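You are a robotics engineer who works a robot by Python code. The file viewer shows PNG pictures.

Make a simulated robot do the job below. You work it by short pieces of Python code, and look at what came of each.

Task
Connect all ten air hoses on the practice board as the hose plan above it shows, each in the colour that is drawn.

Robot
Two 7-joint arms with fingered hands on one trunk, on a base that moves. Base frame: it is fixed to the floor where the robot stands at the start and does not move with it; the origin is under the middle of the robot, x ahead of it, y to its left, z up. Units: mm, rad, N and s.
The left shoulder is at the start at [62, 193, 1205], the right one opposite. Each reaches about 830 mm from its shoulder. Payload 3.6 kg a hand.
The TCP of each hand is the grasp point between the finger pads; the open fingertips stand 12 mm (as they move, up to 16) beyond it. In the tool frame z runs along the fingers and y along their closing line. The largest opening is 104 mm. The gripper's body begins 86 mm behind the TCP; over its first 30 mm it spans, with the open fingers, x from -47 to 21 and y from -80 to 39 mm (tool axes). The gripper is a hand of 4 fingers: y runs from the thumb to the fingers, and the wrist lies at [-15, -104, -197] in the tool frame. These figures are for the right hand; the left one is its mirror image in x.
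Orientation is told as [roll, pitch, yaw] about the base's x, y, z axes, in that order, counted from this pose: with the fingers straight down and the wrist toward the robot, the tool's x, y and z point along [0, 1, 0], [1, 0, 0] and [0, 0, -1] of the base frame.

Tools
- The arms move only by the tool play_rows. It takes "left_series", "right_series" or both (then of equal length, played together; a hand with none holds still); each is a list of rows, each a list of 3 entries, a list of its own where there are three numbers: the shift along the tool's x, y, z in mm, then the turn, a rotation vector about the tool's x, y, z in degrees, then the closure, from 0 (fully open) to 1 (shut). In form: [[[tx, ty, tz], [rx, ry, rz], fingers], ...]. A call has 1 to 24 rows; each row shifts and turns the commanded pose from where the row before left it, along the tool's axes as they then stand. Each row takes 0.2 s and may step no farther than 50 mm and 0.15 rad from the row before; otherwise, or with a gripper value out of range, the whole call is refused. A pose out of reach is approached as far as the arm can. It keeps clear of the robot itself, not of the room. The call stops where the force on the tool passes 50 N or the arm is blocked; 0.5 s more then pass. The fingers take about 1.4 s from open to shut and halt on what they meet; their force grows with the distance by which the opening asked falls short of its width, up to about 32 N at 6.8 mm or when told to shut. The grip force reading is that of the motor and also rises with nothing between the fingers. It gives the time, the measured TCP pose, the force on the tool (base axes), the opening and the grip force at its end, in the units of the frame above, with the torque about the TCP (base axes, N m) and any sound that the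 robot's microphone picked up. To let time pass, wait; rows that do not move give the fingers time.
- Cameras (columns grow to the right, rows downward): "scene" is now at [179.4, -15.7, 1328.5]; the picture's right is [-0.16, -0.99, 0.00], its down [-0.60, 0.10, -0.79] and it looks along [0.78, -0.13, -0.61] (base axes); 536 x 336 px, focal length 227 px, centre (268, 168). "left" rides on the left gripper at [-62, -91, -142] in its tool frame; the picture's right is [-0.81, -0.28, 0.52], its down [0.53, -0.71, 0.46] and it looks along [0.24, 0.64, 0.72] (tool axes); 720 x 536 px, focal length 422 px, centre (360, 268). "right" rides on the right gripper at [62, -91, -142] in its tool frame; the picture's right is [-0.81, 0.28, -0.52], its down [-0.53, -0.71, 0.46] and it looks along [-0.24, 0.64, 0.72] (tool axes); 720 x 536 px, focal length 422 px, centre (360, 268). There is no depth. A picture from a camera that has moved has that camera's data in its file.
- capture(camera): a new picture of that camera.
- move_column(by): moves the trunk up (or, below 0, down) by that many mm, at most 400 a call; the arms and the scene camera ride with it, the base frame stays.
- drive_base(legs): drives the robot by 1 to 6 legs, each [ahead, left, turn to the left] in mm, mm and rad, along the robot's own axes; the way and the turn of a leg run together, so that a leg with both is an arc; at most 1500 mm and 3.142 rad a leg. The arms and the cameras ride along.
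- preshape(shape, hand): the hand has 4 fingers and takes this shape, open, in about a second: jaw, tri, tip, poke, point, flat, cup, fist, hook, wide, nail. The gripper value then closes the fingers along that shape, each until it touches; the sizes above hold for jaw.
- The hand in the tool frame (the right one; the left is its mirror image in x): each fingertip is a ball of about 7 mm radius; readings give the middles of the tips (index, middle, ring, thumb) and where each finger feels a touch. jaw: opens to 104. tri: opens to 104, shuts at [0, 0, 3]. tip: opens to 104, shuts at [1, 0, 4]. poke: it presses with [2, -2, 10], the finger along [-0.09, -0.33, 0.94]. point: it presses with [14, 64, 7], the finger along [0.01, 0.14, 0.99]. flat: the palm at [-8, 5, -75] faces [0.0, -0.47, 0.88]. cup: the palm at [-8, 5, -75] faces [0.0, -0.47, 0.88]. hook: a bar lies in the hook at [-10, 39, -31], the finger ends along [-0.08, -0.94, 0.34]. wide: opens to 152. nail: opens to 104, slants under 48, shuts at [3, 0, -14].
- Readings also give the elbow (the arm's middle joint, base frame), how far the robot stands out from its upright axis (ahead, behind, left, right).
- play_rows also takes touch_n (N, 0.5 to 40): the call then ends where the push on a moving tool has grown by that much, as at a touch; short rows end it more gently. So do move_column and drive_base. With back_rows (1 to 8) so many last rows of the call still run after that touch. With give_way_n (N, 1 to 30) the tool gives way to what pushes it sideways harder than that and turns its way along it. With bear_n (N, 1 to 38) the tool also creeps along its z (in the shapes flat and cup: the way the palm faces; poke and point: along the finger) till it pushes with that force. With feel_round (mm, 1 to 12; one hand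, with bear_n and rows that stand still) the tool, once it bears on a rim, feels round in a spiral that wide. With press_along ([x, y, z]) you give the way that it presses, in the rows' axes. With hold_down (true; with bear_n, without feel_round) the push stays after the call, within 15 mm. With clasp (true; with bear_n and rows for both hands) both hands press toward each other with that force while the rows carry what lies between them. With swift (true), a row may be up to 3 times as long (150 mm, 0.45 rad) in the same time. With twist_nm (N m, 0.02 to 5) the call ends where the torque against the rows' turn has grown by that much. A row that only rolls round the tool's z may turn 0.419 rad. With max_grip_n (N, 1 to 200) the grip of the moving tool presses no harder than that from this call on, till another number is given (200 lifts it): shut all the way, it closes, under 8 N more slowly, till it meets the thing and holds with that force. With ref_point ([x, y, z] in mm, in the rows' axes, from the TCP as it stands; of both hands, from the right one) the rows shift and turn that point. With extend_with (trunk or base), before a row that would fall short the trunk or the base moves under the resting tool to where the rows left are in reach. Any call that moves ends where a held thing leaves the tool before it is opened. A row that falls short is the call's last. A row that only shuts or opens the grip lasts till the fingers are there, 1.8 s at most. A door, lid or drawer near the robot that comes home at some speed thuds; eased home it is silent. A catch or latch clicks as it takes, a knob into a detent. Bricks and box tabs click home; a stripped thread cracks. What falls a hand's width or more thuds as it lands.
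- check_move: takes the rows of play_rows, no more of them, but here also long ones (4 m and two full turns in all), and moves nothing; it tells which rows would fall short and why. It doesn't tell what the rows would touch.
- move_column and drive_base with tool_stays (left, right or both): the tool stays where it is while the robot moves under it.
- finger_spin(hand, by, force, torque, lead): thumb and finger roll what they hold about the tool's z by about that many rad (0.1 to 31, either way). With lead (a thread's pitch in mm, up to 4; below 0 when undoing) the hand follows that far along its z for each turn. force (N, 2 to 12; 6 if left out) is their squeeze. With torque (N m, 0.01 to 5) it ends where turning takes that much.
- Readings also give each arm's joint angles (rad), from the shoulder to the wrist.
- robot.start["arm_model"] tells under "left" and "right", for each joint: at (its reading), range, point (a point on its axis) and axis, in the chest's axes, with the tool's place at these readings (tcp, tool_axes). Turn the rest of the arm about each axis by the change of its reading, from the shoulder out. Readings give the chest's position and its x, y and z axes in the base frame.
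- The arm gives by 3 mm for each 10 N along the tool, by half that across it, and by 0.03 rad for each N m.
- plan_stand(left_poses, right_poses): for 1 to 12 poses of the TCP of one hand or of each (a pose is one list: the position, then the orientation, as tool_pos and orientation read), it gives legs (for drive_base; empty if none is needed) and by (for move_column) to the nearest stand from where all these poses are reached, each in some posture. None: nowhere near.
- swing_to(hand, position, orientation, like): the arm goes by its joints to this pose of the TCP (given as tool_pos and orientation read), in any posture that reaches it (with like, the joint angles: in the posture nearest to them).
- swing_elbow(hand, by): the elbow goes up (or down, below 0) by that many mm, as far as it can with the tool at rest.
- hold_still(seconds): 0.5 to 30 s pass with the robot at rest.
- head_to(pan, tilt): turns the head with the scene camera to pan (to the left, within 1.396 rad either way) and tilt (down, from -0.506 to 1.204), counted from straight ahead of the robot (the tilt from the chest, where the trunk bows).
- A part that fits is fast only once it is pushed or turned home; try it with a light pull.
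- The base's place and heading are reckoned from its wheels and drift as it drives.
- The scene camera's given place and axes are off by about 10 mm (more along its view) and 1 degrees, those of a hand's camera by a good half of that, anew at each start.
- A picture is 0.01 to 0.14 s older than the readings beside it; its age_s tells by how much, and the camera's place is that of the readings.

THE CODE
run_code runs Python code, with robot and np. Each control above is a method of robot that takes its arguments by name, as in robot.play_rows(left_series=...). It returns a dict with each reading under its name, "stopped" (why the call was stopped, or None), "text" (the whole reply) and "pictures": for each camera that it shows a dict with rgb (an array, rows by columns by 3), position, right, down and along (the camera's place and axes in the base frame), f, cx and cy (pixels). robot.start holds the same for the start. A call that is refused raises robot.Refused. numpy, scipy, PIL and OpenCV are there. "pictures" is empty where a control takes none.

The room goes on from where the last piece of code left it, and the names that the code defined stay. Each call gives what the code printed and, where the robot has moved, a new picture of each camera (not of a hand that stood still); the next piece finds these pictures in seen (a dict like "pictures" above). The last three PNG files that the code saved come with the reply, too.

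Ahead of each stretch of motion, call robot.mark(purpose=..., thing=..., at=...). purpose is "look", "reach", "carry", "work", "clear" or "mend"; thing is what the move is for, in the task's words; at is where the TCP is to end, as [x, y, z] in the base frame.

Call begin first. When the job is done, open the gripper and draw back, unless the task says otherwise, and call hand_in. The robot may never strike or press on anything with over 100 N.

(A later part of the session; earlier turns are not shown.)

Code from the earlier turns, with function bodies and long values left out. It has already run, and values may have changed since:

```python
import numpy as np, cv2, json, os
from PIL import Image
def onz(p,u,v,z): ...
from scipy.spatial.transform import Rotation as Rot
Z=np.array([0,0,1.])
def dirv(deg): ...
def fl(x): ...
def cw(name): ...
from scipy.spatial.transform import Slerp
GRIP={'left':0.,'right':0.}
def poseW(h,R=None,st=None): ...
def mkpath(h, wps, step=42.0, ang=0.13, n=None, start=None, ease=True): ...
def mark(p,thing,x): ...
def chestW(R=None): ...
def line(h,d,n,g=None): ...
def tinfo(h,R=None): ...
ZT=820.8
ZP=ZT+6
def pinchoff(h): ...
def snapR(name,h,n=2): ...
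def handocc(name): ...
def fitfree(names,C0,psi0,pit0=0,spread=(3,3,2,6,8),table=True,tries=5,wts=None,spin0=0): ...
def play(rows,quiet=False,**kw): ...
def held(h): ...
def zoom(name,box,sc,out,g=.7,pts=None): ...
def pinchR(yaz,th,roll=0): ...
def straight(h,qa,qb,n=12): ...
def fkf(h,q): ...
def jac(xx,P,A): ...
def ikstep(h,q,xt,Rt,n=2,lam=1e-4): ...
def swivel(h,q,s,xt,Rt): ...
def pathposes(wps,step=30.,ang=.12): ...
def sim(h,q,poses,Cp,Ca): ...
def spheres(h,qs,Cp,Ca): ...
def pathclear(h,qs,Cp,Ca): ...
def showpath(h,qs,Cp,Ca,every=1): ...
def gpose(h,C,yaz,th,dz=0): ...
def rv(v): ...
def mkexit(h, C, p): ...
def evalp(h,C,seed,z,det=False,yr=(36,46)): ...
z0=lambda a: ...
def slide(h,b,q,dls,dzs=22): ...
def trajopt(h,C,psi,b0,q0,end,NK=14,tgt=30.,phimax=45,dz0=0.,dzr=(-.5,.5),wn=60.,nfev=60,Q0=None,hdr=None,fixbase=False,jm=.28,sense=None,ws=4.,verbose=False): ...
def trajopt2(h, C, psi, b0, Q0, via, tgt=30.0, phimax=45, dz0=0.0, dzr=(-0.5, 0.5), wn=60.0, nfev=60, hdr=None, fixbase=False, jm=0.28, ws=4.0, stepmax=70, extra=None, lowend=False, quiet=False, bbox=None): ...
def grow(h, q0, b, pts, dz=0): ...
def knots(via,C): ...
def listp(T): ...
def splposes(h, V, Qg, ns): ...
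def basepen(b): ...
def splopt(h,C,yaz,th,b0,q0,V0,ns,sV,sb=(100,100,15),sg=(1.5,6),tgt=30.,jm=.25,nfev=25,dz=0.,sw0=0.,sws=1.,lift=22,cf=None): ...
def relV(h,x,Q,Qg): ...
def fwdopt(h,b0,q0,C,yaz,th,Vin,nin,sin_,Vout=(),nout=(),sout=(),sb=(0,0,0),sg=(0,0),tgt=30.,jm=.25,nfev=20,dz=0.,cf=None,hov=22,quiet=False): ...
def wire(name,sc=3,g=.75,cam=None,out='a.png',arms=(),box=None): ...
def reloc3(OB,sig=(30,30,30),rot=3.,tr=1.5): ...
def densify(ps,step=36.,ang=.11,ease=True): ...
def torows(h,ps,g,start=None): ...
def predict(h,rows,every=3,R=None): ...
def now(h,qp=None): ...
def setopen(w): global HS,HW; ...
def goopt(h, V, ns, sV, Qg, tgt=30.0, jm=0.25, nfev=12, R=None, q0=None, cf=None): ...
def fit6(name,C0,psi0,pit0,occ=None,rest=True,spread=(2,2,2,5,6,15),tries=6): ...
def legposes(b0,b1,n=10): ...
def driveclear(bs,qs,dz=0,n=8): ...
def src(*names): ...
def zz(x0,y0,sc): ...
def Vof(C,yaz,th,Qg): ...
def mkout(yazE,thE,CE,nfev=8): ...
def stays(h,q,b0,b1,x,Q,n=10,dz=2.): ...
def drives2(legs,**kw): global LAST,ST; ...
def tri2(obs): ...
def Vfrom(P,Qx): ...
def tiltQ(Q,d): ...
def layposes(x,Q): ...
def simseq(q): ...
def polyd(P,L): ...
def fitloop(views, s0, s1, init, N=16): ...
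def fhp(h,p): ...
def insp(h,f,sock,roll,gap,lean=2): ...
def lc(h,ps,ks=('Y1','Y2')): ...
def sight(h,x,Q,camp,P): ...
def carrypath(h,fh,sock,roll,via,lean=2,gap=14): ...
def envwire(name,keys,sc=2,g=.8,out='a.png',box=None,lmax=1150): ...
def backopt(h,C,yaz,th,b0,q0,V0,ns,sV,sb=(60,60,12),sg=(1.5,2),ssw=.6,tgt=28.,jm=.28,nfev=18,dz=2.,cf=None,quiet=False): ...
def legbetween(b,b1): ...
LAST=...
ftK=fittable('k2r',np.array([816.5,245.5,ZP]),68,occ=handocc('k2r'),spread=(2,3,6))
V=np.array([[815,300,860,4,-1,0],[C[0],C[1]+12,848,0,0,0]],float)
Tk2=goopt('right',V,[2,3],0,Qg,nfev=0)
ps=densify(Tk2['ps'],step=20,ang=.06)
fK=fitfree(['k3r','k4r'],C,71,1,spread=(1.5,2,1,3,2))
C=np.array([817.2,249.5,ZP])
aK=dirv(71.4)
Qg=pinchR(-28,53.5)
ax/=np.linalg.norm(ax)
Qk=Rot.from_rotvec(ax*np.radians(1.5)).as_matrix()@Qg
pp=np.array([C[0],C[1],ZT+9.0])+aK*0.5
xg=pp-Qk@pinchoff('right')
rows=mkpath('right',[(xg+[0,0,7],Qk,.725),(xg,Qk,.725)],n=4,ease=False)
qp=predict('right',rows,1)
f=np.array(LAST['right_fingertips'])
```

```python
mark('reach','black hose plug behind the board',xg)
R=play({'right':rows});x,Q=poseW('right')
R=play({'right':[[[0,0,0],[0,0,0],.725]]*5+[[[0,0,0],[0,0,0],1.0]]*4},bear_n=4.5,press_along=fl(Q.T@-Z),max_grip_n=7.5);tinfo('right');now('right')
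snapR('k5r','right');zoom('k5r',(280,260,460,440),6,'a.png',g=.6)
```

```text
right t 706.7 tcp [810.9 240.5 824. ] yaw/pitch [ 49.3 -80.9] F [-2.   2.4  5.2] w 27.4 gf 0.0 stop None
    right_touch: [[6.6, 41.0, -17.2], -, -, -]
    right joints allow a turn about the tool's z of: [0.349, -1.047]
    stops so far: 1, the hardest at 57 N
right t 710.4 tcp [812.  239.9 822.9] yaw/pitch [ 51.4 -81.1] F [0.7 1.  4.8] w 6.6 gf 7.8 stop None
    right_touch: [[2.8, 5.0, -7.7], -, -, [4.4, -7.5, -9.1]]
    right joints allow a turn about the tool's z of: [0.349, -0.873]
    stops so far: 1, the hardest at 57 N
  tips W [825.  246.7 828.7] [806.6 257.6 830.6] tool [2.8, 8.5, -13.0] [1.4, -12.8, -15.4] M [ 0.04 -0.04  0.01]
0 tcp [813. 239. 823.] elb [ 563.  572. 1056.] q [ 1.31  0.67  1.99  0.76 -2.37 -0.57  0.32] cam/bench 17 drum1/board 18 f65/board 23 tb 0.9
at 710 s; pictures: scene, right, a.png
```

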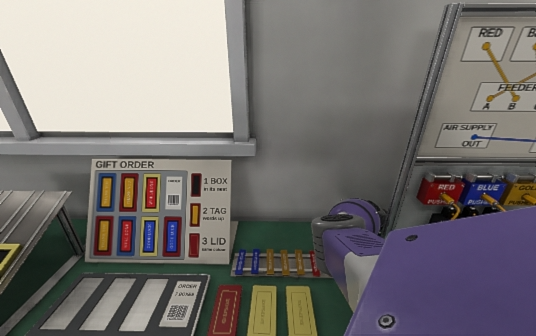

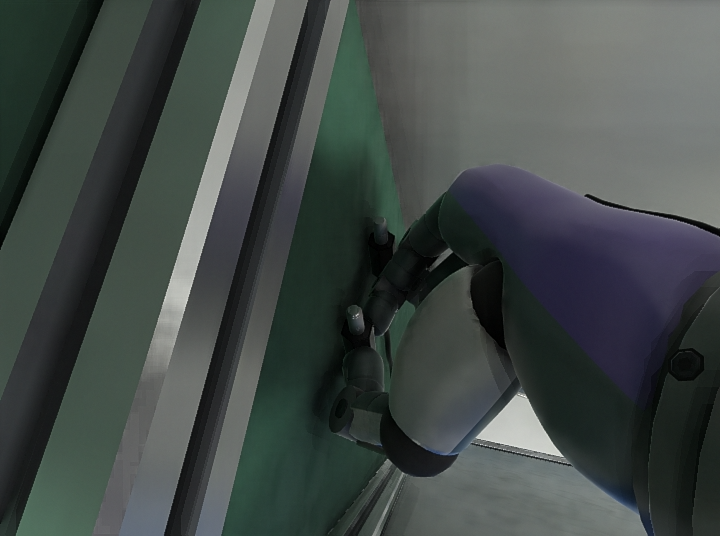

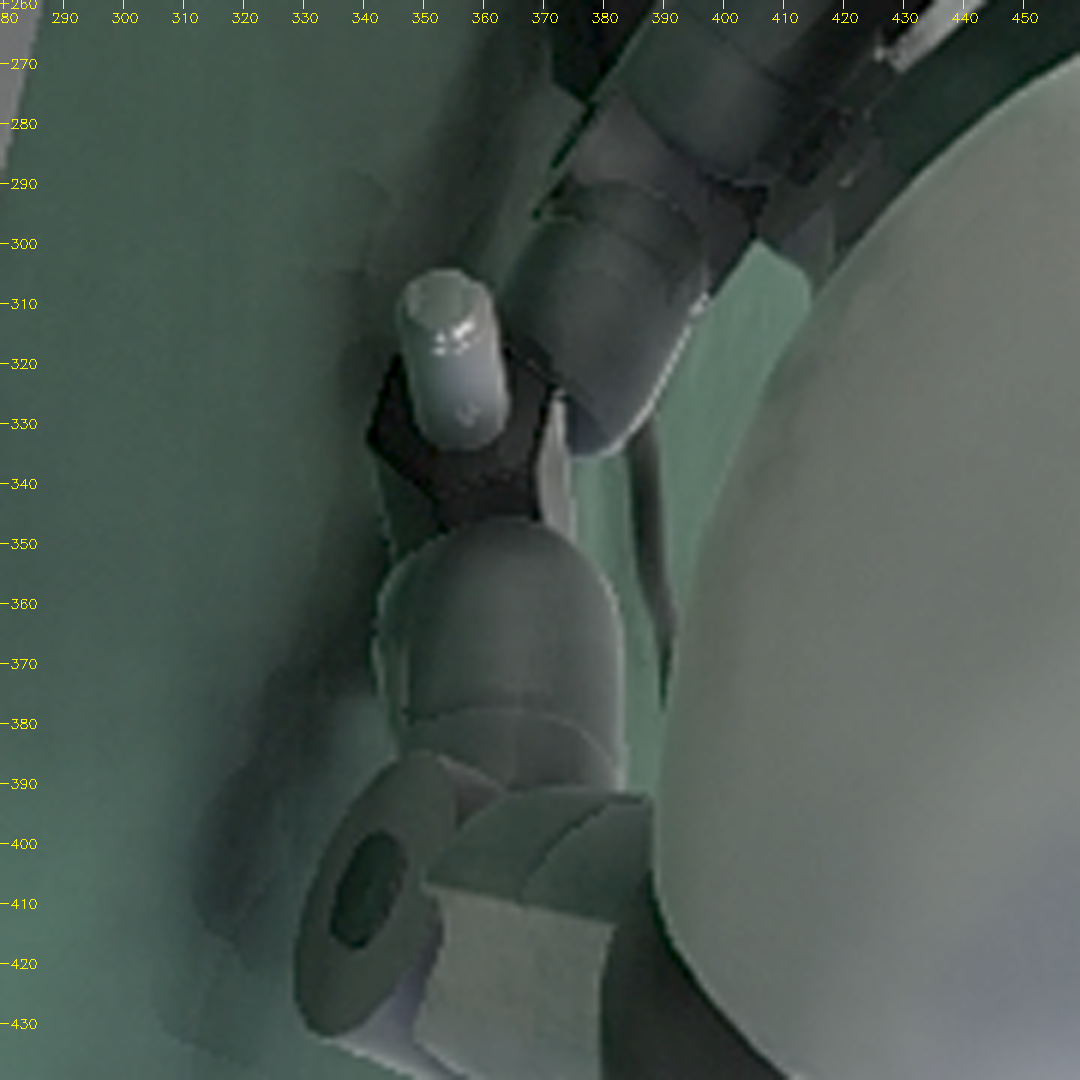

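```python
Cp,Ca=chestW();qR=np.array(LAST['right_joint angles']);setopen(22)
for n_,l_ in[(812,335),(825,335),(812,342),(812,425)]:
  for yaz,th in[(-14,26),(-20,30),(-25,30),(-30,30),(-20,38),(-28,38),(-35,34),(-40,28)]:
    xg,Q_=gpose('right',(n_,l_),yaz,th);x,Q=poseW('right');ps=densify([(x,Q),((x+xg)/2+[0,0,4],Slerp([0,1],Rot.from_matrix([Q,Q_]))(.4).as_matrix()),(xg,Q_)],step=25)
    qs,er=sim('right',qR,ps,Cp,Ca);print((n_,l_,yaz,th),end=' ');showpath('right',qs[-1:],Cp,Ca)
```

```text
(812, 335, -14, 26) 0 tcp [811. 326. 817.] elb [ 600.  535. 1235.] q [ 2.3   0.96  2.5   1.35 -2.6   0.22 -0.49] drum1/board -19 link6/board -18 flange/board -6 tb 2.4
(812, 335, -20, 30) 0 tcp [810. 326. 818.] elb [ 601.  596. 1198.] q [ 2.05  0.77  2.41  1.29 -2.38  0.05 -0.34] drum1/board 0 link6/board 0 flange/board 5 tb 2.3
(812, 335, -25, 30) 0 tcp [809. 326. 818.] elb [ 597.  617. 1173.] q [ 1.93  0.69  2.32  1.25 -2.28 -0.09 -0.21] tmid/footL 5 drum1/board 6 link6/board 8 tb 2.3
(812, 335, -30, 30) 0 tcp [808. 326. 818.] elb [ 591.  630. 1150.] q [ 1.82  0.63  2.24  1.19 -2.24 -0.24 -0.06] tmid/footL 3 tip_j/footL 5 drum1/board 14 tb 2.3
(812, 335, -20, 38) 0 tcp [809. 324. 819.] elb [ 588.  640. 1148.] q [ 1.82  0.6   2.27  1.24 -2.32 -0.09 -0.17] tmid/footL 4 tmcp/footL 11 tip_j/footL 12 tb 2.0
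(812, 335, -28, 38) 0 tcp [808. 325. 819.] elb [ 578.  646. 1116.] q [ 1.68  0.54  2.13  1.14 -2.28 -0.34  0.06] tmid/footL 0 tip_j/footL 6 tmcp/footL 11 tb 2.0
(812, 335, -35, 34) 0 tcp [807. 326. 818.] elb [ 580.  638. 1114.] q [ 1.67  0.56  2.1   1.08 -2.25 -0.46  0.17] tmid/footL 0 tip_j/footL 2 tmcp/footL 13 tb 2.1
(812, 335, -40, 28) 0 tcp [807. 327. 817.] elb [ 585.  630. 1126.] q [ 1.71  0.6   2.13  1.09 -2.21 -0.46  0.2 ] tip_j/footL 0 tmid/footL 1 tmcp/footL 16 tb 2.3
(825, 335, -14, 26) 0 tcp [824. 326. 817.] elb [ 601.  541. 1226.] q [ 2.24  0.95  2.51  1.27 -2.54  0.16 -0.51] drum1/board -19 link6/board -7 drum2/board 4 tb 2.4
(825, 335, -20, 30) 0 tcp [823. 326. 818.] elb [ 600.  599. 1184.] q [ 1.98  0.75  2.39  1.22 -2.35 -0.02 -0.31] drum1/board 1 tmid/footL 7 link6/board 10 tb 2.3
(825, 335, -25, 30) 0 tcp [822. 326. 818.] elb [ 595.  617. 1160.] q [ 1.87  0.68  2.29  1.17 -2.27 -0.17 -0.17] tmid/footL 5 tip_j/footL 9 drum1/board 11 tb 2.3
(825, 335, -30, 30) 0 tcp [821. 326. 818.] elb [ 589.  625. 1139.] q [ 1.77  0.63  2.2   1.11 -2.24 -0.31 -0.01] tmid/footL 3 tip_j/footL 5 tmcp/footL 15 tb 2.3
(825, 335, -20, 38) 0 tcp [822. 324. 819.] elb [ 586.  636. 1136.] q [ 1.77  0.6   2.23  1.17 -2.31 -0.16 -0.13] tmid/footL 4 tmcp/footL 11 tip_j/footL 12 tb 2.0
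(825, 335, -28, 38) 0 tcp [821. 325. 819.] elb [ 578.  637. 1108.] q [ 1.64  0.56  2.11  1.05 -2.28 -0.4   0.11] tmid/footL 0 tip_j/footL 6 tmcp/footL 11 tb 2.0
(825, 335, -35, 34) 0 tcp [820. 326. 818.] elb [ 580.  627. 1108.] q [ 1.63  0.59  2.08  0.99 -2.26 -0.51  0.22] tmid/footL 0 tip_j/footL 2 tmcp/footL 13 tb 2.1
(825, 335, -40, 28) 0 tcp [820. 327. 817.] elb [ 585.  620. 1118.] q [ 1.67  0.63  2.11  1.   -2.22 -0.52  0.25] tip_j/footL 0 tmid/footL 1 tmcp/footL 16 tb 2.3
(812, 342, -14, 26) 0 tcp [811. 333. 817.] elb [ 601.  542. 1236.] q [ 2.29  0.94  2.5   1.36 -2.59  0.22 -0.48] link6/board -13 drum1/board -12 flange/board -5 tb 2.4
(812, 342, -20, 30) 0 tcp [810. 333. 818.] elb [ 601.  603. 1197.] q [ 2.04  0.74  2.4   1.3  -2.38  0.05 -0.32] tmid/footL 2 tip_j/footL 5 link6/board 6 tb 2.3
(812, 342, -25, 30) 0 tcp [809. 333. 818.] elb [ 596.  624. 1173.] q [ 1.93  0.66  2.32  1.26 -2.29 -0.1  -0.19] tmid/footL 1 tip_j/footL 2 drum1/board 13 tb 2.3
(812, 342, -30, 30) 0 tcp [808. 333. 818.] elb [ 590.  636. 1150.] q [ 1.82  0.61  2.23  1.2  -2.24 -0.24 -0.04] tip_j/footL -1 tmid/footL 1 ttip/footL 15 tb 2.3
(812, 342, -20, 38) 0 tcp [809. 331. 819.] elb [ 586.  646. 1147.] q [ 1.82  0.57  2.26  1.25 -2.32 -0.1  -0.15] tmid/footL 0 tip_j/footL 5 tmcp/footL 11 tb 2.0
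(812, 342, -28, 38) 0 tcp [808. 332. 819.] elb [ 576.  652. 1115.] q [ 1.69  0.52  2.13  1.15 -2.28 -0.35  0.07] tmid/footL 0 tip_j/footL 0 tmcp/footL 11 tb 2.0
(812, 342, -35, 34) 0 tcp [807. 333. 818.] elb [ 578.  643. 1114.] q [ 1.67  0.55  2.1   1.09 -2.25 -0.46  0.18] tip_j/footL -4 tmid/footL 0 tmcp/footL 13 tb 2.1
(812, 342, -40, 28) 0 tcp [807. 334. 817.] elb [ 584.  635. 1126.] q [ 1.71  0.58  2.12  1.1  -2.21 -0.47  0.21] tip_j/footL -6 tmid/footL 1 ttip/footL 12 tb 2.3
(812, 425, -14, 26) 0 tcp [811. 416. 817.] elb [ 596.  631. 1230.] q [ 2.18  0.66  2.48  1.45 -2.47  0.18 -0.31] mpip/footL 16 itip/footL 18 idip/footL 18 tb 2.4
(812, 425, -20, 30) 0 tcp [810. 416. 818.] elb [ 579.  684. 1181.] q [ 1.97  0.46  2.31  1.38 -2.3  -0.06 -0.13] mpip/footL 15 idip/footL 15 itip/footL 16 tb 2.3
(812, 425, -25, 30) 0 tcp [809. 416. 818.] elb [ 570.  696. 1158.] q [ 1.88  0.41  2.21  1.33 -2.25 -0.21 -0.  ] idip/footL 12 mpip/footL 12 ipip/footL 13 tb 2.3
(812, 425, -30, 30) 0 tcp [808. 416. 818.] elb [ 564.  700. 1139.] q [ 1.8   0.38  2.13  1.27 -2.23 -0.35  0.13] idip/footL 9 ipip/footL 9 mpip/footL 11 tb 2.3
(812, 425, -20, 38) 0 tcp [809. 414. 819.] elb [ 556.  712. 1131.] q [ 1.78  0.33  2.14  1.31 -2.3  -0.24  0.03] idip/footL 15 itip/footL 16 mpip/footL 17 tb 2.0
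(812, 425, -28, 38) 0 tcp [808. 415. 819.] elb [ 551.  708. 1108.] q [ 1.68  0.32  2.03  1.2  -2.29 -0.47  0.23] idip/footL 10 ipip/footL 12 mpip/footL 13 tb 2.0
(812, 425, -35, 34) 0 tcp [807. 416. 818.] elb [ 556.  699. 1110.] q [ 1.68  0.35  2.01  1.15 -2.27 -0.56  0.32] ipip/footL 6 idip/footL 6 mpip/footL 10 tb 2.1
(812, 425, -40, 28) 0 tcp [807. 417. 817.] elb [ 562.  694. 1121.] q [ 1.73  0.38  2.04  1.17 -2.22 -0.56  0.35] ipip/footL 1 idip/footL 3 mpip/footL 9 tb 2.3
at 710 s; pictures: none, as the robot has not moved
```

```python
mark('carry','black hose out from behind the board',[806,416,820])
R=play({'right':line('right',(0,3,9),3)});tinfo('right');snapR('k6r','right');zoom('k6r',(280,260,460,440),6,'a.png',g=.6)
```

```text
right t 711.5 tcp [811.9 242.4 831.3] yaw/pitch [ 52.5 -81.1] F [-0.4 -0.3 -0.5] w 5.9 gf 3.0 stop None
    right_touch: [[4.7, 4.5, -6.5], -, -, [4.7, -7.5, -10.3]]
    right joints allow a turn about the tool's z of: [0.349, -1.047]
    stops so far: 1, the hardest at 57 N
  tips W [825.9 250.1 836. ] [805.5 261.6 837.6] tool [4.4, 8.9, -13.4] [3.0, -14.5, -15.1] M [ 0.01 -0.    0.02]
at 712 s; pictures: scene, right, a.png
```

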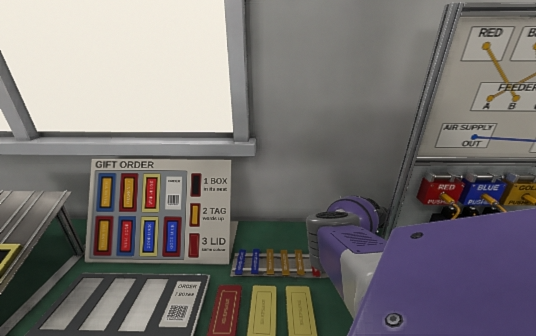

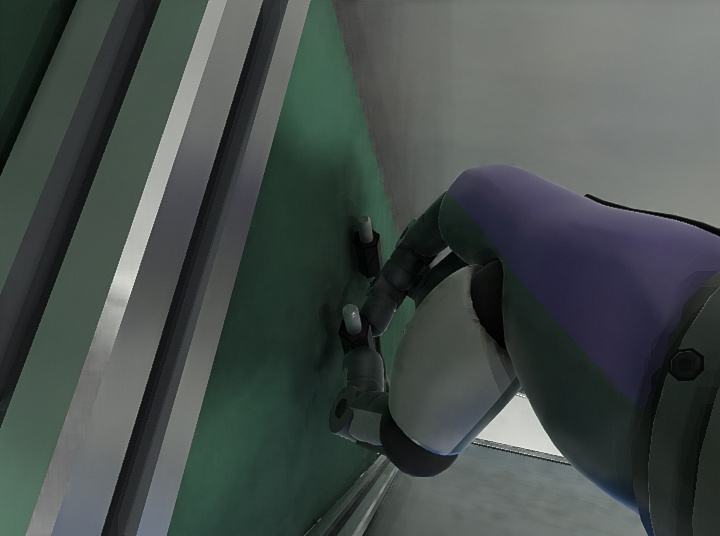

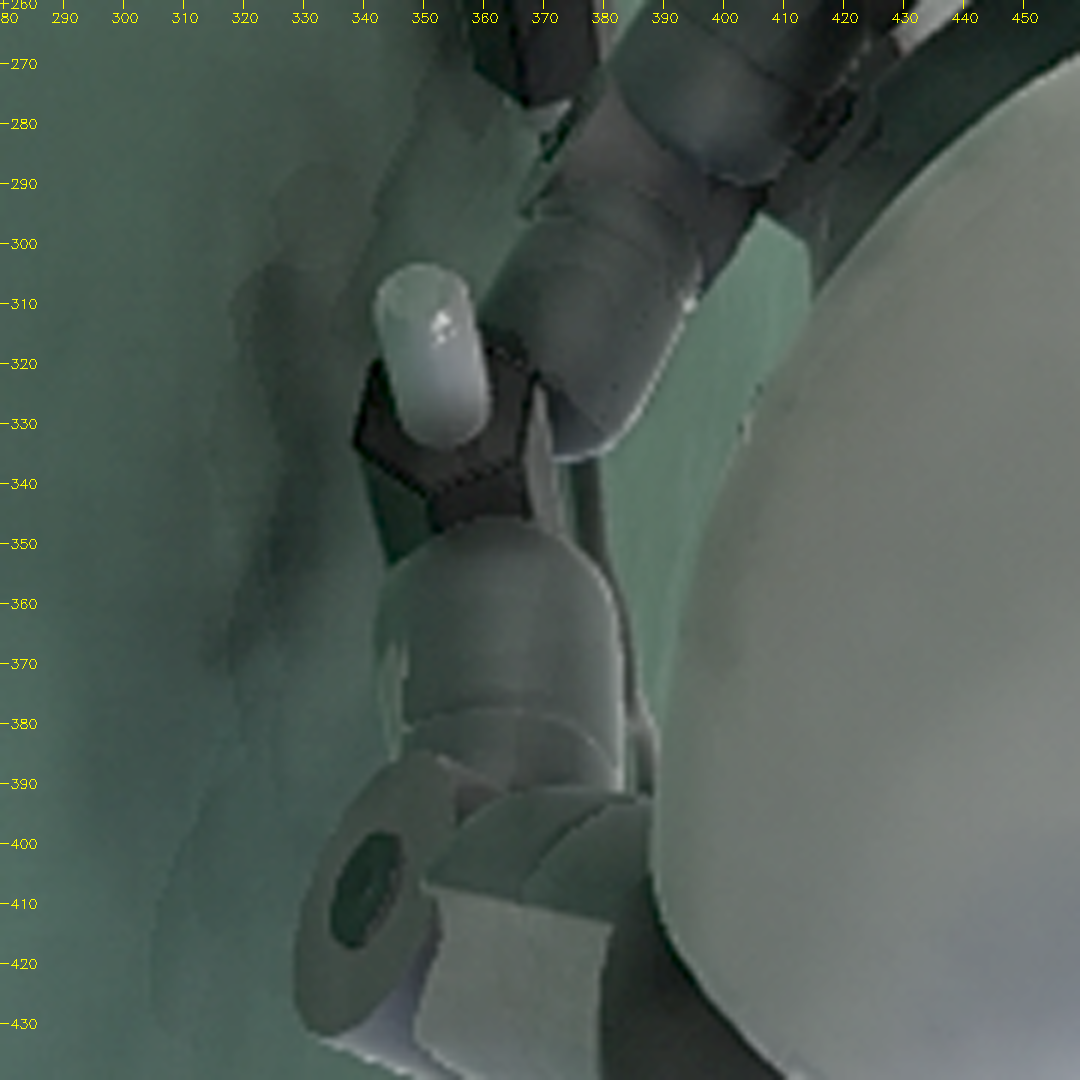

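```python
setopen(12);x,Q=poseW('right')
for r_ in (8,14,20):
    V=np.array([[814,300,850,2,0,1],[812,345,866,r_*.4,0,3],[810,385,871,r_*.7,0,6],[808,415,862,r_,0,9],[808,424,846,r_,0,10]],float)
    sV=np.array([[4,0,4,2,2,2],[4,0,3,2,2,2],[4,0,3,2,2,2],[4,0,2,1,2,2],[3,0,0,1,2,2]],float)
    Tk3=goopt('right',V,[2,2,2,2,1],sV,Q,tgt=20,nfev=6);showpath('right',Tk3['qs'],Cp,Ca,2 if r_==14 else 99);print(Tk3['V'].round(0) if r_==14 else '')
    if r_==14: T14=Tk3
```

```text
cost 1 min clear 19.7 rail 17.7 qE [ 1.72  0.26  2.04  1.32 -2.33 -0.32  0.04] margin 0.5
0 tcp [811. 242. 832.] elb [ 565.  582. 1061.] q [ 1.36  0.65  1.98  0.82 -2.36 -0.55  0.28] drum1/board 18 drum2/board 26 cam/bench 26 tb 9.6
9 tcp [804. 411. 838.] elb [ 544.  726. 1117.] q [ 1.72  0.26  2.04  1.32 -2.33 -0.32  0.04] itip/footL 16 idip/footL 18 ttip/footL 25 tb 19.4

cost 1 min clear 19.7 rail 17.3 qE [ 1.85  0.34  2.14  1.35 -2.32 -0.25 -0.1 ] margin 0.42
0 tcp [811. 242. 832.] elb [ 565.  582. 1061.] q [ 1.36  0.65  1.98  0.82 -2.36 -0.55  0.28] drum1/board 18 drum2/board 26 cam/bench 26 tb 9.6
2 tcp [809. 287. 843.] elb [ 568.  629. 1079.] q [ 1.51  0.54  1.98  1.   -2.36 -0.51  0.18] back1/wall 31 tmcp/footL 32 ikn/wall 35 tb 22.6
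4 tcp [807. 332. 859.] elb [ 569.  670. 1110.] q [ 1.67  0.45  1.99  1.16 -2.36 -0.46  0.07] tip_j/footL 21 ttip/footL 27 tip_j/board 33 tb 38.6
6 tcp [806. 373. 863.] elb [ 566.  699. 1141.] q [ 1.8   0.38  2.04  1.3  -2.34 -0.36 -0.04] itip/footL 21 idip/footL 23 ttip/footL 24 tb 43.8
8 tcp [804. 403. 853.] elb [ 566.  709. 1166.] q [ 1.9   0.36  2.13  1.37 -2.33 -0.26 -0.13] itip/footL 17 idip/footL 19 ttip/footL 25 tb 34.7
9 tcp [804. 412. 837.] elb [ 561.  712. 1152.] q [ 1.85  0.34  2.14  1.35 -2.32 -0.25 -0.1 ] itip/footL 16 idip/footL 17 ttip/footL 25 tb 18.8
[[817. 256. 838.   0.  -0.  -0.]
 [815. 300. 850.   2.   0.   1.]
 [813. 345. 866.   6.   1.   2.]
 [810. 385. 871.  10.   0.   6.]
 [808. 415. 862.  14.  -0.   9.]
 [808. 424. 846.  14.   0.  10.]]
cost 1 min clear 19.7 rail 16.9 qE [ 1.99  0.45  2.24  1.37 -2.32 -0.19 -0.24] margin 0.33
0 tcp [811. 242. 832.] elb [ 565.  582. 1061.] q [ 1.36  0.65  1.98  0.82 -2.36 -0.55  0.28] drum1/board 18 drum2/board 26 cam/bench 26 tb 9.6
9 tcp [804. 413. 836.] elb [ 578.  689. 1189.] q [ 1.99  0.45  2.24  1.37 -2.32 -0.19 -0.24] itip/footL 16 idip/footL 17 ipip/footL 24 tb 18.2
at 712 s; pictures: none, as the robot has not moved
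```

```python
r_=8
V=np.array([[814,300,850,1,0,1],[812,345,866,3,0,4],[810,385,871,5,0,8],[808,415,862,r_,0,11],[808,425,846,r_,0,12]],float)
Tk3=goopt('right',V,[2,2,2,2,1],sV,Q,tgt=20,nfev=6)
ps=densify(Tk3['ps'],step=12,ang=.04);rows=torows('right',ps,1.);print(len(rows));qp=predict('right',rows)
mark('carry','black hose out from behind the board',ps[-1][0])
R=play({'right':rows},max_grip_n=7.5);tinfo('right');now('right',qp[-1]);snapR('k7r','right');zoom('k7r',(240,220,500,480),4,'a.png',g=.7)
```

```text
cost 2 min clear 19.7 rail 18.0 qE [ 1.75  0.26  2.07  1.35 -2.33 -0.26 -0.01] margin 0.5
17
0 tcp [812. 249. 832.] elb [ 566.  589. 1062.] q [ 1.38  0.63  1.98  0.85 -2.36 -0.54  0.27] drum1/board 21 link6/board 27 cam/bench 28 tb 10.4
3 tcp [810. 283. 841.] elb [ 567.  625. 1074.] q [ 1.48  0.55  1.97  0.98 -2.36 -0.52  0.21] back1/wall 30 tmcp/footL 31 ikn/wall 34 tb 20.1
6 tcp [809. 315. 853.] elb [ 566.  657. 1090.] q [ 1.58  0.47  1.97  1.1  -2.37 -0.49  0.14] tip_j/footL 25 tmid/footL 29 back1/wall 32 tb 32.7
9 tcp [808. 349. 861.] elb [ 561.  689. 1107.] q [ 1.67  0.38  1.97  1.22 -2.36 -0.43  0.08] tip_j/footL 21 ttip/footL 21 itip/footL 24 tb 41.3
12 tcp [806. 383. 862.] elb [ 553.  716. 1125.] q [ 1.75  0.31  2.02  1.33 -2.35 -0.33  0.01] itip/footL 19 ttip/footL 22 idip/footL 22 tb 42.6
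15 tcp [805. 411. 844.] elb [ 547.  728. 1127.] q [ 1.77  0.26  2.07  1.36 -2.34 -0.26 -0.01] itip/footL 18 idip/footL 20 ttip/footL 26 tb 24.8
16 tcp [805. 413. 838.] elb [ 545.  728. 1123.] q [ 1.75  0.26  2.07  1.35 -2.34 -0.26 -0.  ] itip/footL 19 idip/footL 21 ttip/footL 27 tb 19.0
  least clearance 21.5 rail 17.9 bench 28.0 joint margin 0.5 err 0.4
right t 715.4 tcp [803.8 412.6 836.1] yaw/pitch [ 79.6 -74. ] F [ 0.6 -0.4 -1.1] w 4.7 gf 3.5 stop None
    right_touch: [[6.6, 2.6, -7.2], -, -, [8.0, -8.7, -8.4]]
    right joints allow a turn about the tool's z of: [1.047, -1.745]
    stops so far: 1, the hardest at 57 N
  tips W [815.3 422.7 842.3] [795.  428.9 844.5] tool [4.3, 8.1, -13.7] [3.4, -13.1, -15.2] M [-0.01 -0.02  0.02]
0 tcp [805. 414. 837.] elb [ 543.  730. 1119.] q [ 1.74  0.25  2.06  1.35 -2.31 -0.27 -0.02] itip/footL 20 idip/footL 22 ttip/footL 28 tb 18.4
  joints - predicted [-0.01 -0.01 -0.01 -0.    0.02 -0.01 -0.01] elbow off 4.3
at 716 s; pictures: scene, right, a.png
```

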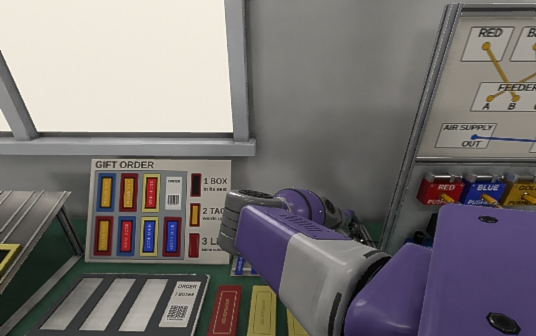

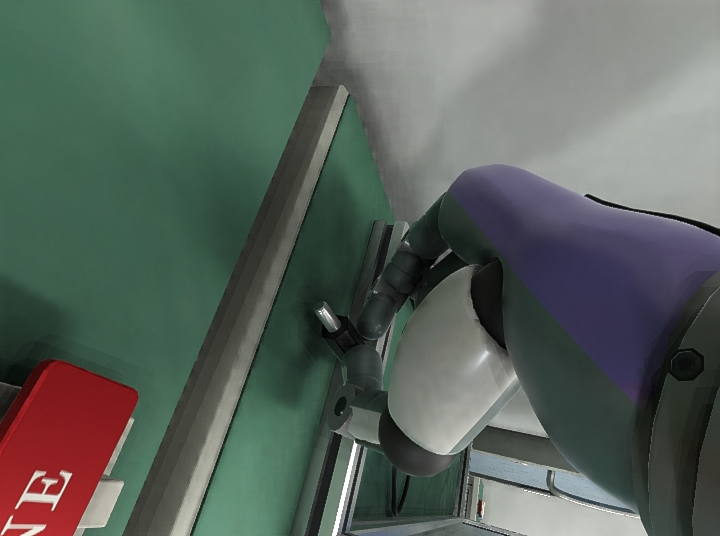

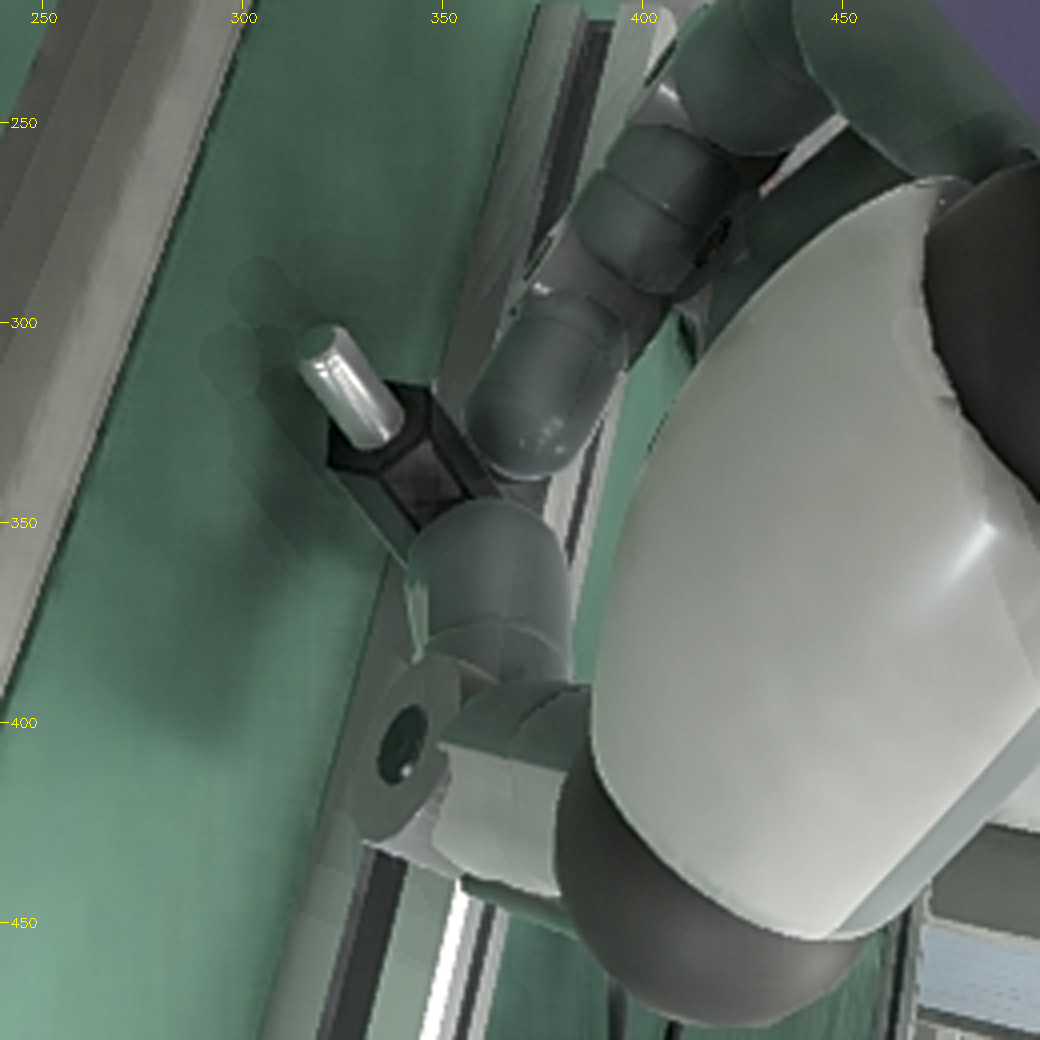

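```python
x,Q=poseW('right');po=pinchoff('right');pp=x+Q@po;print(pp)
R=play({'right':line('right',(0,0,-7),2)+[[[0,0,0],[0,0,0],.79]]});setopen(22)
x,Q=poseW('right');Q2=pinchR(-15,27);p2=np.array([806,425,849.])
ps=densify([(x,Q),(p2-Q2@po,Q2)],step=20,ang=.08);rows=torows('right',ps,.79);qp=predict('right',rows,2)
mark('reach','black hose plug beside the foot rail',p2-Q2@po-[0,0,18])
R=play({'right':rows});tinfo('right');now('right',qp[-1]);snapR('k8r','right');zoom('k8r',(240,220,500,480),4,'a.png',g=.7)
```

```text
[806.36 424.48 844.24]
right t 718.9 tcp [805.4 411.9 830.2] yaw/pitch [ 79.6 -74. ] F [ 0.8 -0.3 -0.6] w 22.9 gf 0.0 stop None
    right joints allow a turn about the tool's z of: [1.047, -1.571]
    stops so far: 1, the hardest at 57 N
0 tcp [805. 412. 831.] elb [ 548.  724. 1125.] q [ 1.75  0.27  2.1   1.35 -2.3  -0.24 -0.04] itip/footL 16 idip/footL 18 ipip/footL 25 tb 12.6
2 tcp [805. 414. 834.] elb [ 571.  702. 1181.] q [ 1.96  0.39  2.26  1.44 -2.31 -0.05 -0.2 ] itip/footL 17 idip/footL 19 ttip/footL 27 tb 17.7
4 tcp [805. 416. 837.] elb [ 590.  655. 1236.] q [ 2.18  0.57  2.4   1.51 -2.41  0.13 -0.3 ] itip/footL 18 idip/footL 20 ttip/footL 28 tb 21.7
5 tcp [805. 416. 837.] elb [ 593.  641. 1247.] q [ 2.24  0.61  2.42  1.52 -2.45  0.17 -0.32] itip/footL 19 idip/footL 21 ttip/footL 28 tb 22.6
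  least clearance 32.8 rail 16.6 bench 56.9 joint margin 0.14 err 4.9
right t 720.6 tcp [803.7 418.3 837.7] yaw/pitch [ 75.1 -55.1] F [0.1 0.6 0. ] w 22.9 gf 0.0 stop None
    right joints allow a turn about the tool's z of: [1.571, -1.222]
    stops so far: 1, the hardest at 57 N
  tips W [824.3 421.  849. ] [787.4 431.6 849.6] tool [1.9, 19.2, -13.6] [2.3, -19.2, -14.6] M [-0.02  0.03  0.02]
0 tcp [805. 419. 837.] elb [ 592.  645. 1245.] q [ 2.23  0.61  2.42  1.52 -2.46  0.17 -0.3 ] itip/footL 21 idip/footL 23 ttip/footL 30 tb 22.0
  joints - predicted [-0.   -0.01 -0.    0.   -0.01  0.    0.01] elbow off 2.1
at 721 s; pictures: scene, right, a.png
```

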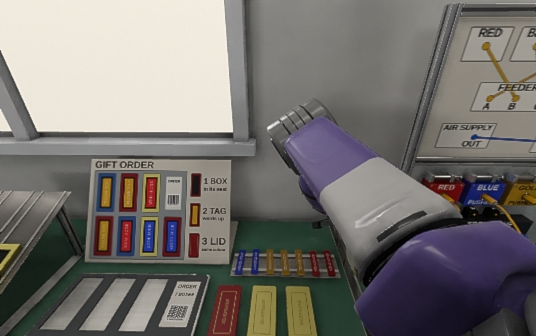

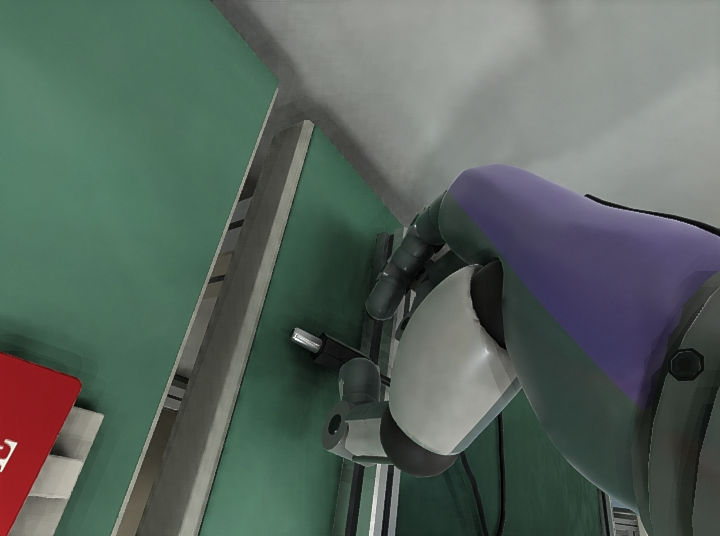

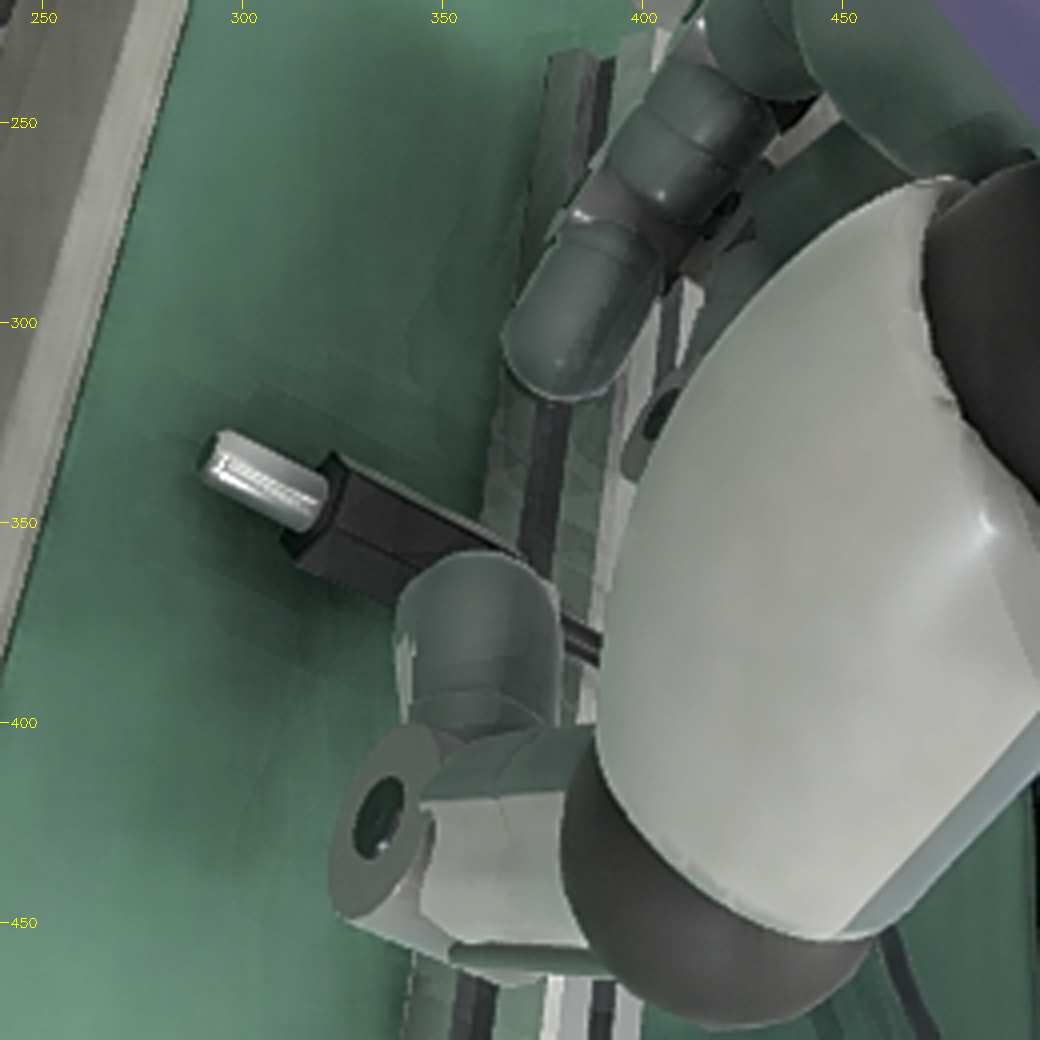

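```python
c=cw('k8r');a=zz(240,220,4);print(onz(c,*a(212,452),ZT+3),onz(c,*a(318,508),ZT+7),onz(c,*a(580,636),ZT+21))
f6=fit6('k8r',np.array([804,421,832.]),80,-18,handocc('k8r'),spread=(2,2.5,1.5,6,5,20),tries=8);Image.fromarray(f6['img']).save('a.png')
print(GRIP)
```

```text
[802.72 445.26 823.8 ] [801.3  432.13 827.8 ] [797.06 399.87 841.8 ]
k8r -637 C [799.5 420.6 831.5] psi 81.1 pitch -19.6 spin 1 low -0.0
k8r -612 C [800.  420.4 831.7] psi 82.0 pitch -20.7 spin -7 low -0.4
k8r -599 C [800.1 420.5 831.6] psi 83.1 pitch -19.6 spin -7 low -0.1
{'left': 0.79, 'right': 0.79}
at 721 s; pictures: a.png
```

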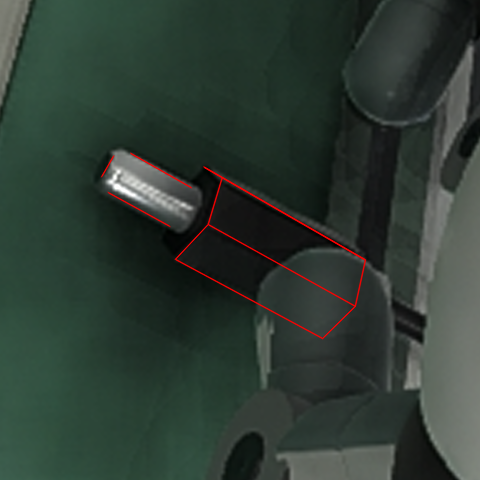

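```python
Q2=pinchR(-14,28);ax=np.cross(Q2[:,1],Z);ax/=np.linalg.norm(ax);Q2=Rot.from_rotvec(ax*np.radians(1.5)).as_matrix()@Q2;print(Q2[:,1].round(3))
aK=f6['a'];up=Z-aK*aK[2];up/=np.linalg.norm(up);pg=f6['C']-1.3*up-1.0*aK;print(pg)
xg=pg-Q2@po
rows=mkpath('right',[(xg+[0,1,8],Q2,.79),(xg,Q2,.79)],n=4,ease=False);qp=predict('right',rows,1)
mark('reach','black hose plug beside the foot rail',xg)
R=play({'right':rows});tinfo('right');snapR('k9r','right')
f7=fitfree(['k8r','k9r'],f6['C'],81,-19.6,spread=(1,1,1,3,3))
```

```text
[ 0.97 -0.24  0.03]
[799.24 419.26 830.65]
0 tcp [801. 415. 834.] elb [ 592.  640. 1245.] q [ 2.23  0.62  2.44  1.53 -2.47  0.21 -0.31] itip/footL 17 idip/footL 19 ttip/footL 26 tb 18.6
1 tcp [799. 412. 830.] elb [ 593.  638. 1242.] q [ 2.22  0.63  2.45  1.54 -2.48  0.24 -0.3 ] itip/footL 14 idip/footL 15 ttip/footL 23 tb 13.8
2 tcp [798. 411. 825.] elb [ 594.  637. 1237.] q [ 2.2   0.64  2.47  1.53 -2.48  0.25 -0.3 ] itip/footL 13 idip/footL 13 ipip/footL 20 tb 8.7
3 tcp [798. 410. 819.] elb [ 594.  636. 1232.] q [ 2.18  0.64  2.48  1.52 -2.47  0.25 -0.3 ] itip/footL 12 idip/footL 13 mpip/footL 16 tb 3.1
  least clearance 33.7 rail 12.6 bench 80.7 joint margin 0.09 err 0.2
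right t 721.6 tcp [797.6 408.5 818.5] yaw/pitch [ 73.9 -55.6] F [0.  0.  0.6] w 22.9 gf 0.0 stop None
    right joints allow a turn about the tool's z of: [1.571, -1.222]
    stops so far: 1, the hardest at 57 N
  tips W [817.9 411.7 830.1] [780.8 421.8 829.9] tool [1.9, 19.2, -13.6] [2.3, -19.2, -14.6] M [ 0.02 -0.03  0.  ]
   -912 [797.3 425.7 836.5] psi,pitch,spin [ 74.2 -30.3  50.8]
   -908 [797.4 425.5 836.2] psi,pitch,spin [ 74.6 -29.4  -8.6]
   -848 [798.9 424.5 834. ] psi,pitch,spin [ 79.6 -23.4  -6.8]
   -843 [799.  424.4 833.8] psi,pitch,spin [ 79.8 -23.   -6.7]
at 722 s; pictures: scene, right, a.png
```

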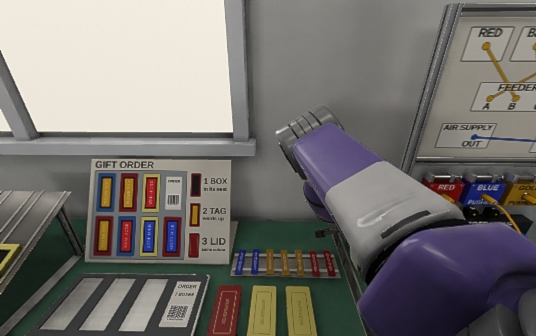

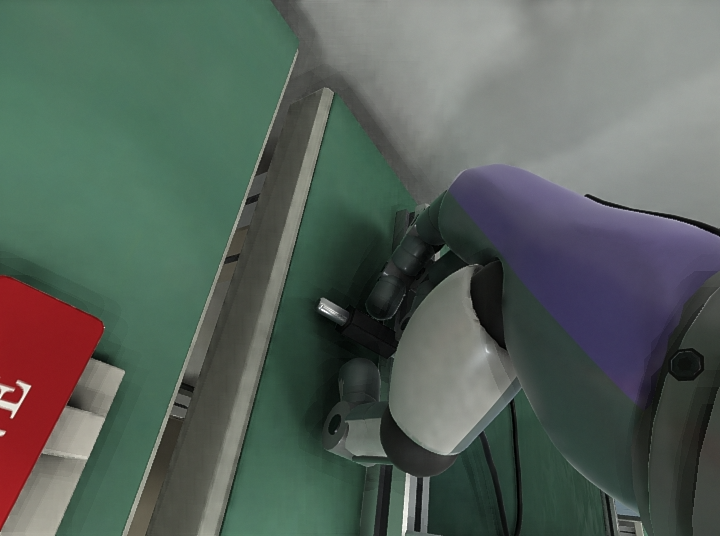

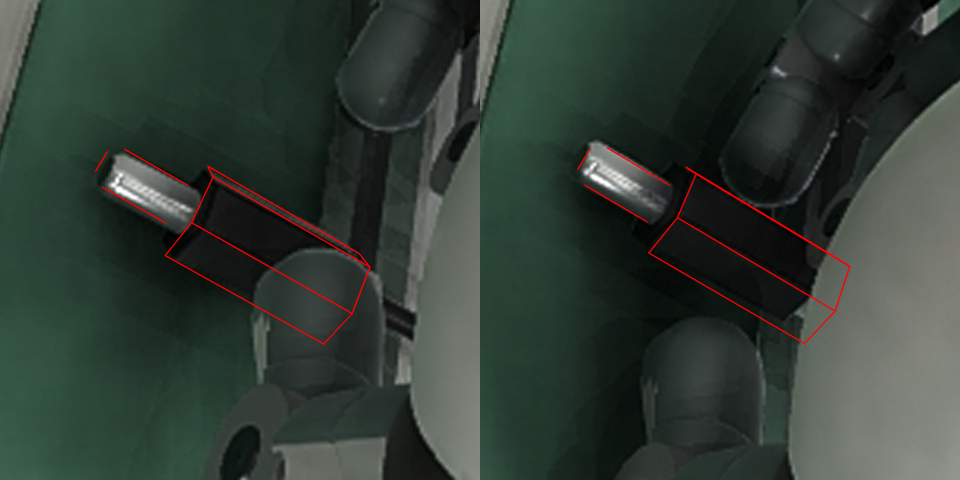

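```python
f7=fit6('k9r',f6['C'],81,-19.6,handocc('k9r'),spread=(1.5,2,1.5,4,4,15),tries=8);Image.fromarray(f7['img']).save('a.png')
x,Q=poseW('right');f=np.array(LAST['right_fingertips']);mid=x+Q@(f[0]+f[3])/2;print('mid',mid,'rel plug',(mid-f7['C'])@np.array([f7['a'],np.cross(up,f7['a']),up]).T)
zoom('k9r',(290,270,430,410),8,'b.png',g=.5,pts=[mid,x+Q@f[0],x+Q@f[3],f7['C']])
```

```text
k9r -430 C [801.  422.3 831.5] psi 83.0 pitch -19.7 spin -6 low -0.2
k9r -430 C [801.  422.3 831.5] psi 82.9 pitch -19.9 spin -6 low -0.2
k9r -424 C [800.3 422.7 832.4] psi 80.9 pitch -21.5 spin -6 low -0.1
mid [799.33 416.77 830.01] rel plug [-4.85  0.98 -3.31]
at 722 s; pictures: a.png, b.png
```

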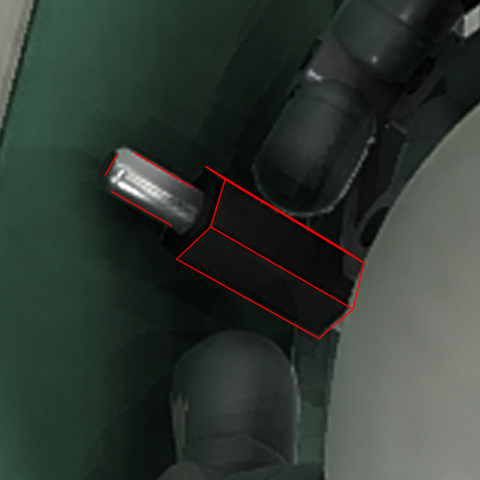

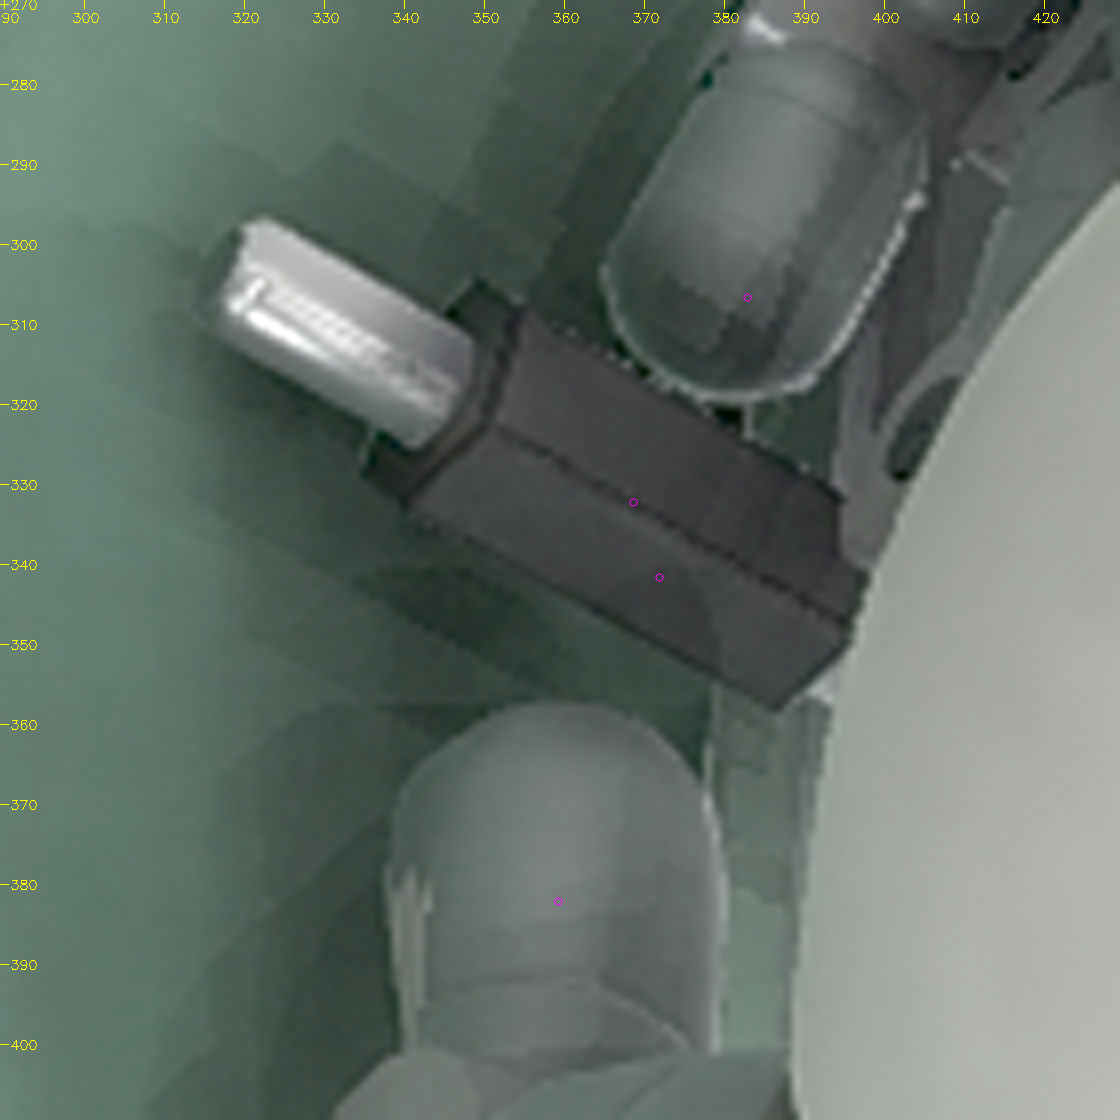

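```python
R=play({'right':line('right',(1.2,2.3,0.7),1)+[[[0,0,0],[0,0,0],.79]]+[[[0,0,0],[0,0,0],1.]]*3},max_grip_n=6);tinfo('right');snapR('k10c','right')
mark('carry','black hose out from behind the board',[760,465,1330])
if held('right'):
    R=play({'right':line('right',(0,2,24),3)},max_grip_n=6);tinfo('right');snapR('k10l','right');zoom('k10l',(290,270,430,410),7,'b.png',g=.6)
zoom('k10c',(290,270,430,410),7,'a.png',g=.6)
```

```text
right t 724.0 tcp [798.6 411.6 818.9] yaw/pitch [ 74.  -55.5] F [ 0.4 -0.4  0.6] w 7.4 gf 6.0 stop None
    right_touch: [[2.9, 5.4, -14.6], -, -, [3.1, -6.7, -15.8]]
    right joints allow a turn about the tool's z of: [1.571, -1.222]
    stops so far: 1, the hardest at 57 N
  tips W [810.1 419.3 830.5] [788.2 423.7 830.8] tool [3.9, 9.6, -14.8] [2.6, -12.8, -15.1] M [ 0.01  0.02 -0.01]
right t 725.0 tcp [798.7 413.6 843.3] yaw/pitch [ 74.  -55.5] F [ 0.1 -0.2 -0.3] w 7.4 gf 5.8 stop None
    right_touch: [[2.5, 4.8, -15.1], -, -, [3.3, -6.9, -16.5]]
    right joints allow a turn about the tool's z of: [1.571, -1.396]
    stops so far: 1, the hardest at 57 N
  tips W [810.3 421.4 854.9] [787.9 426.  854.8] tool [3.9, 9.6, -14.8] [2.9, -13.2, -14.8] M [0.01 0.04 0.01]
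at 725 s; pictures: scene, right, b.png, a.png
```

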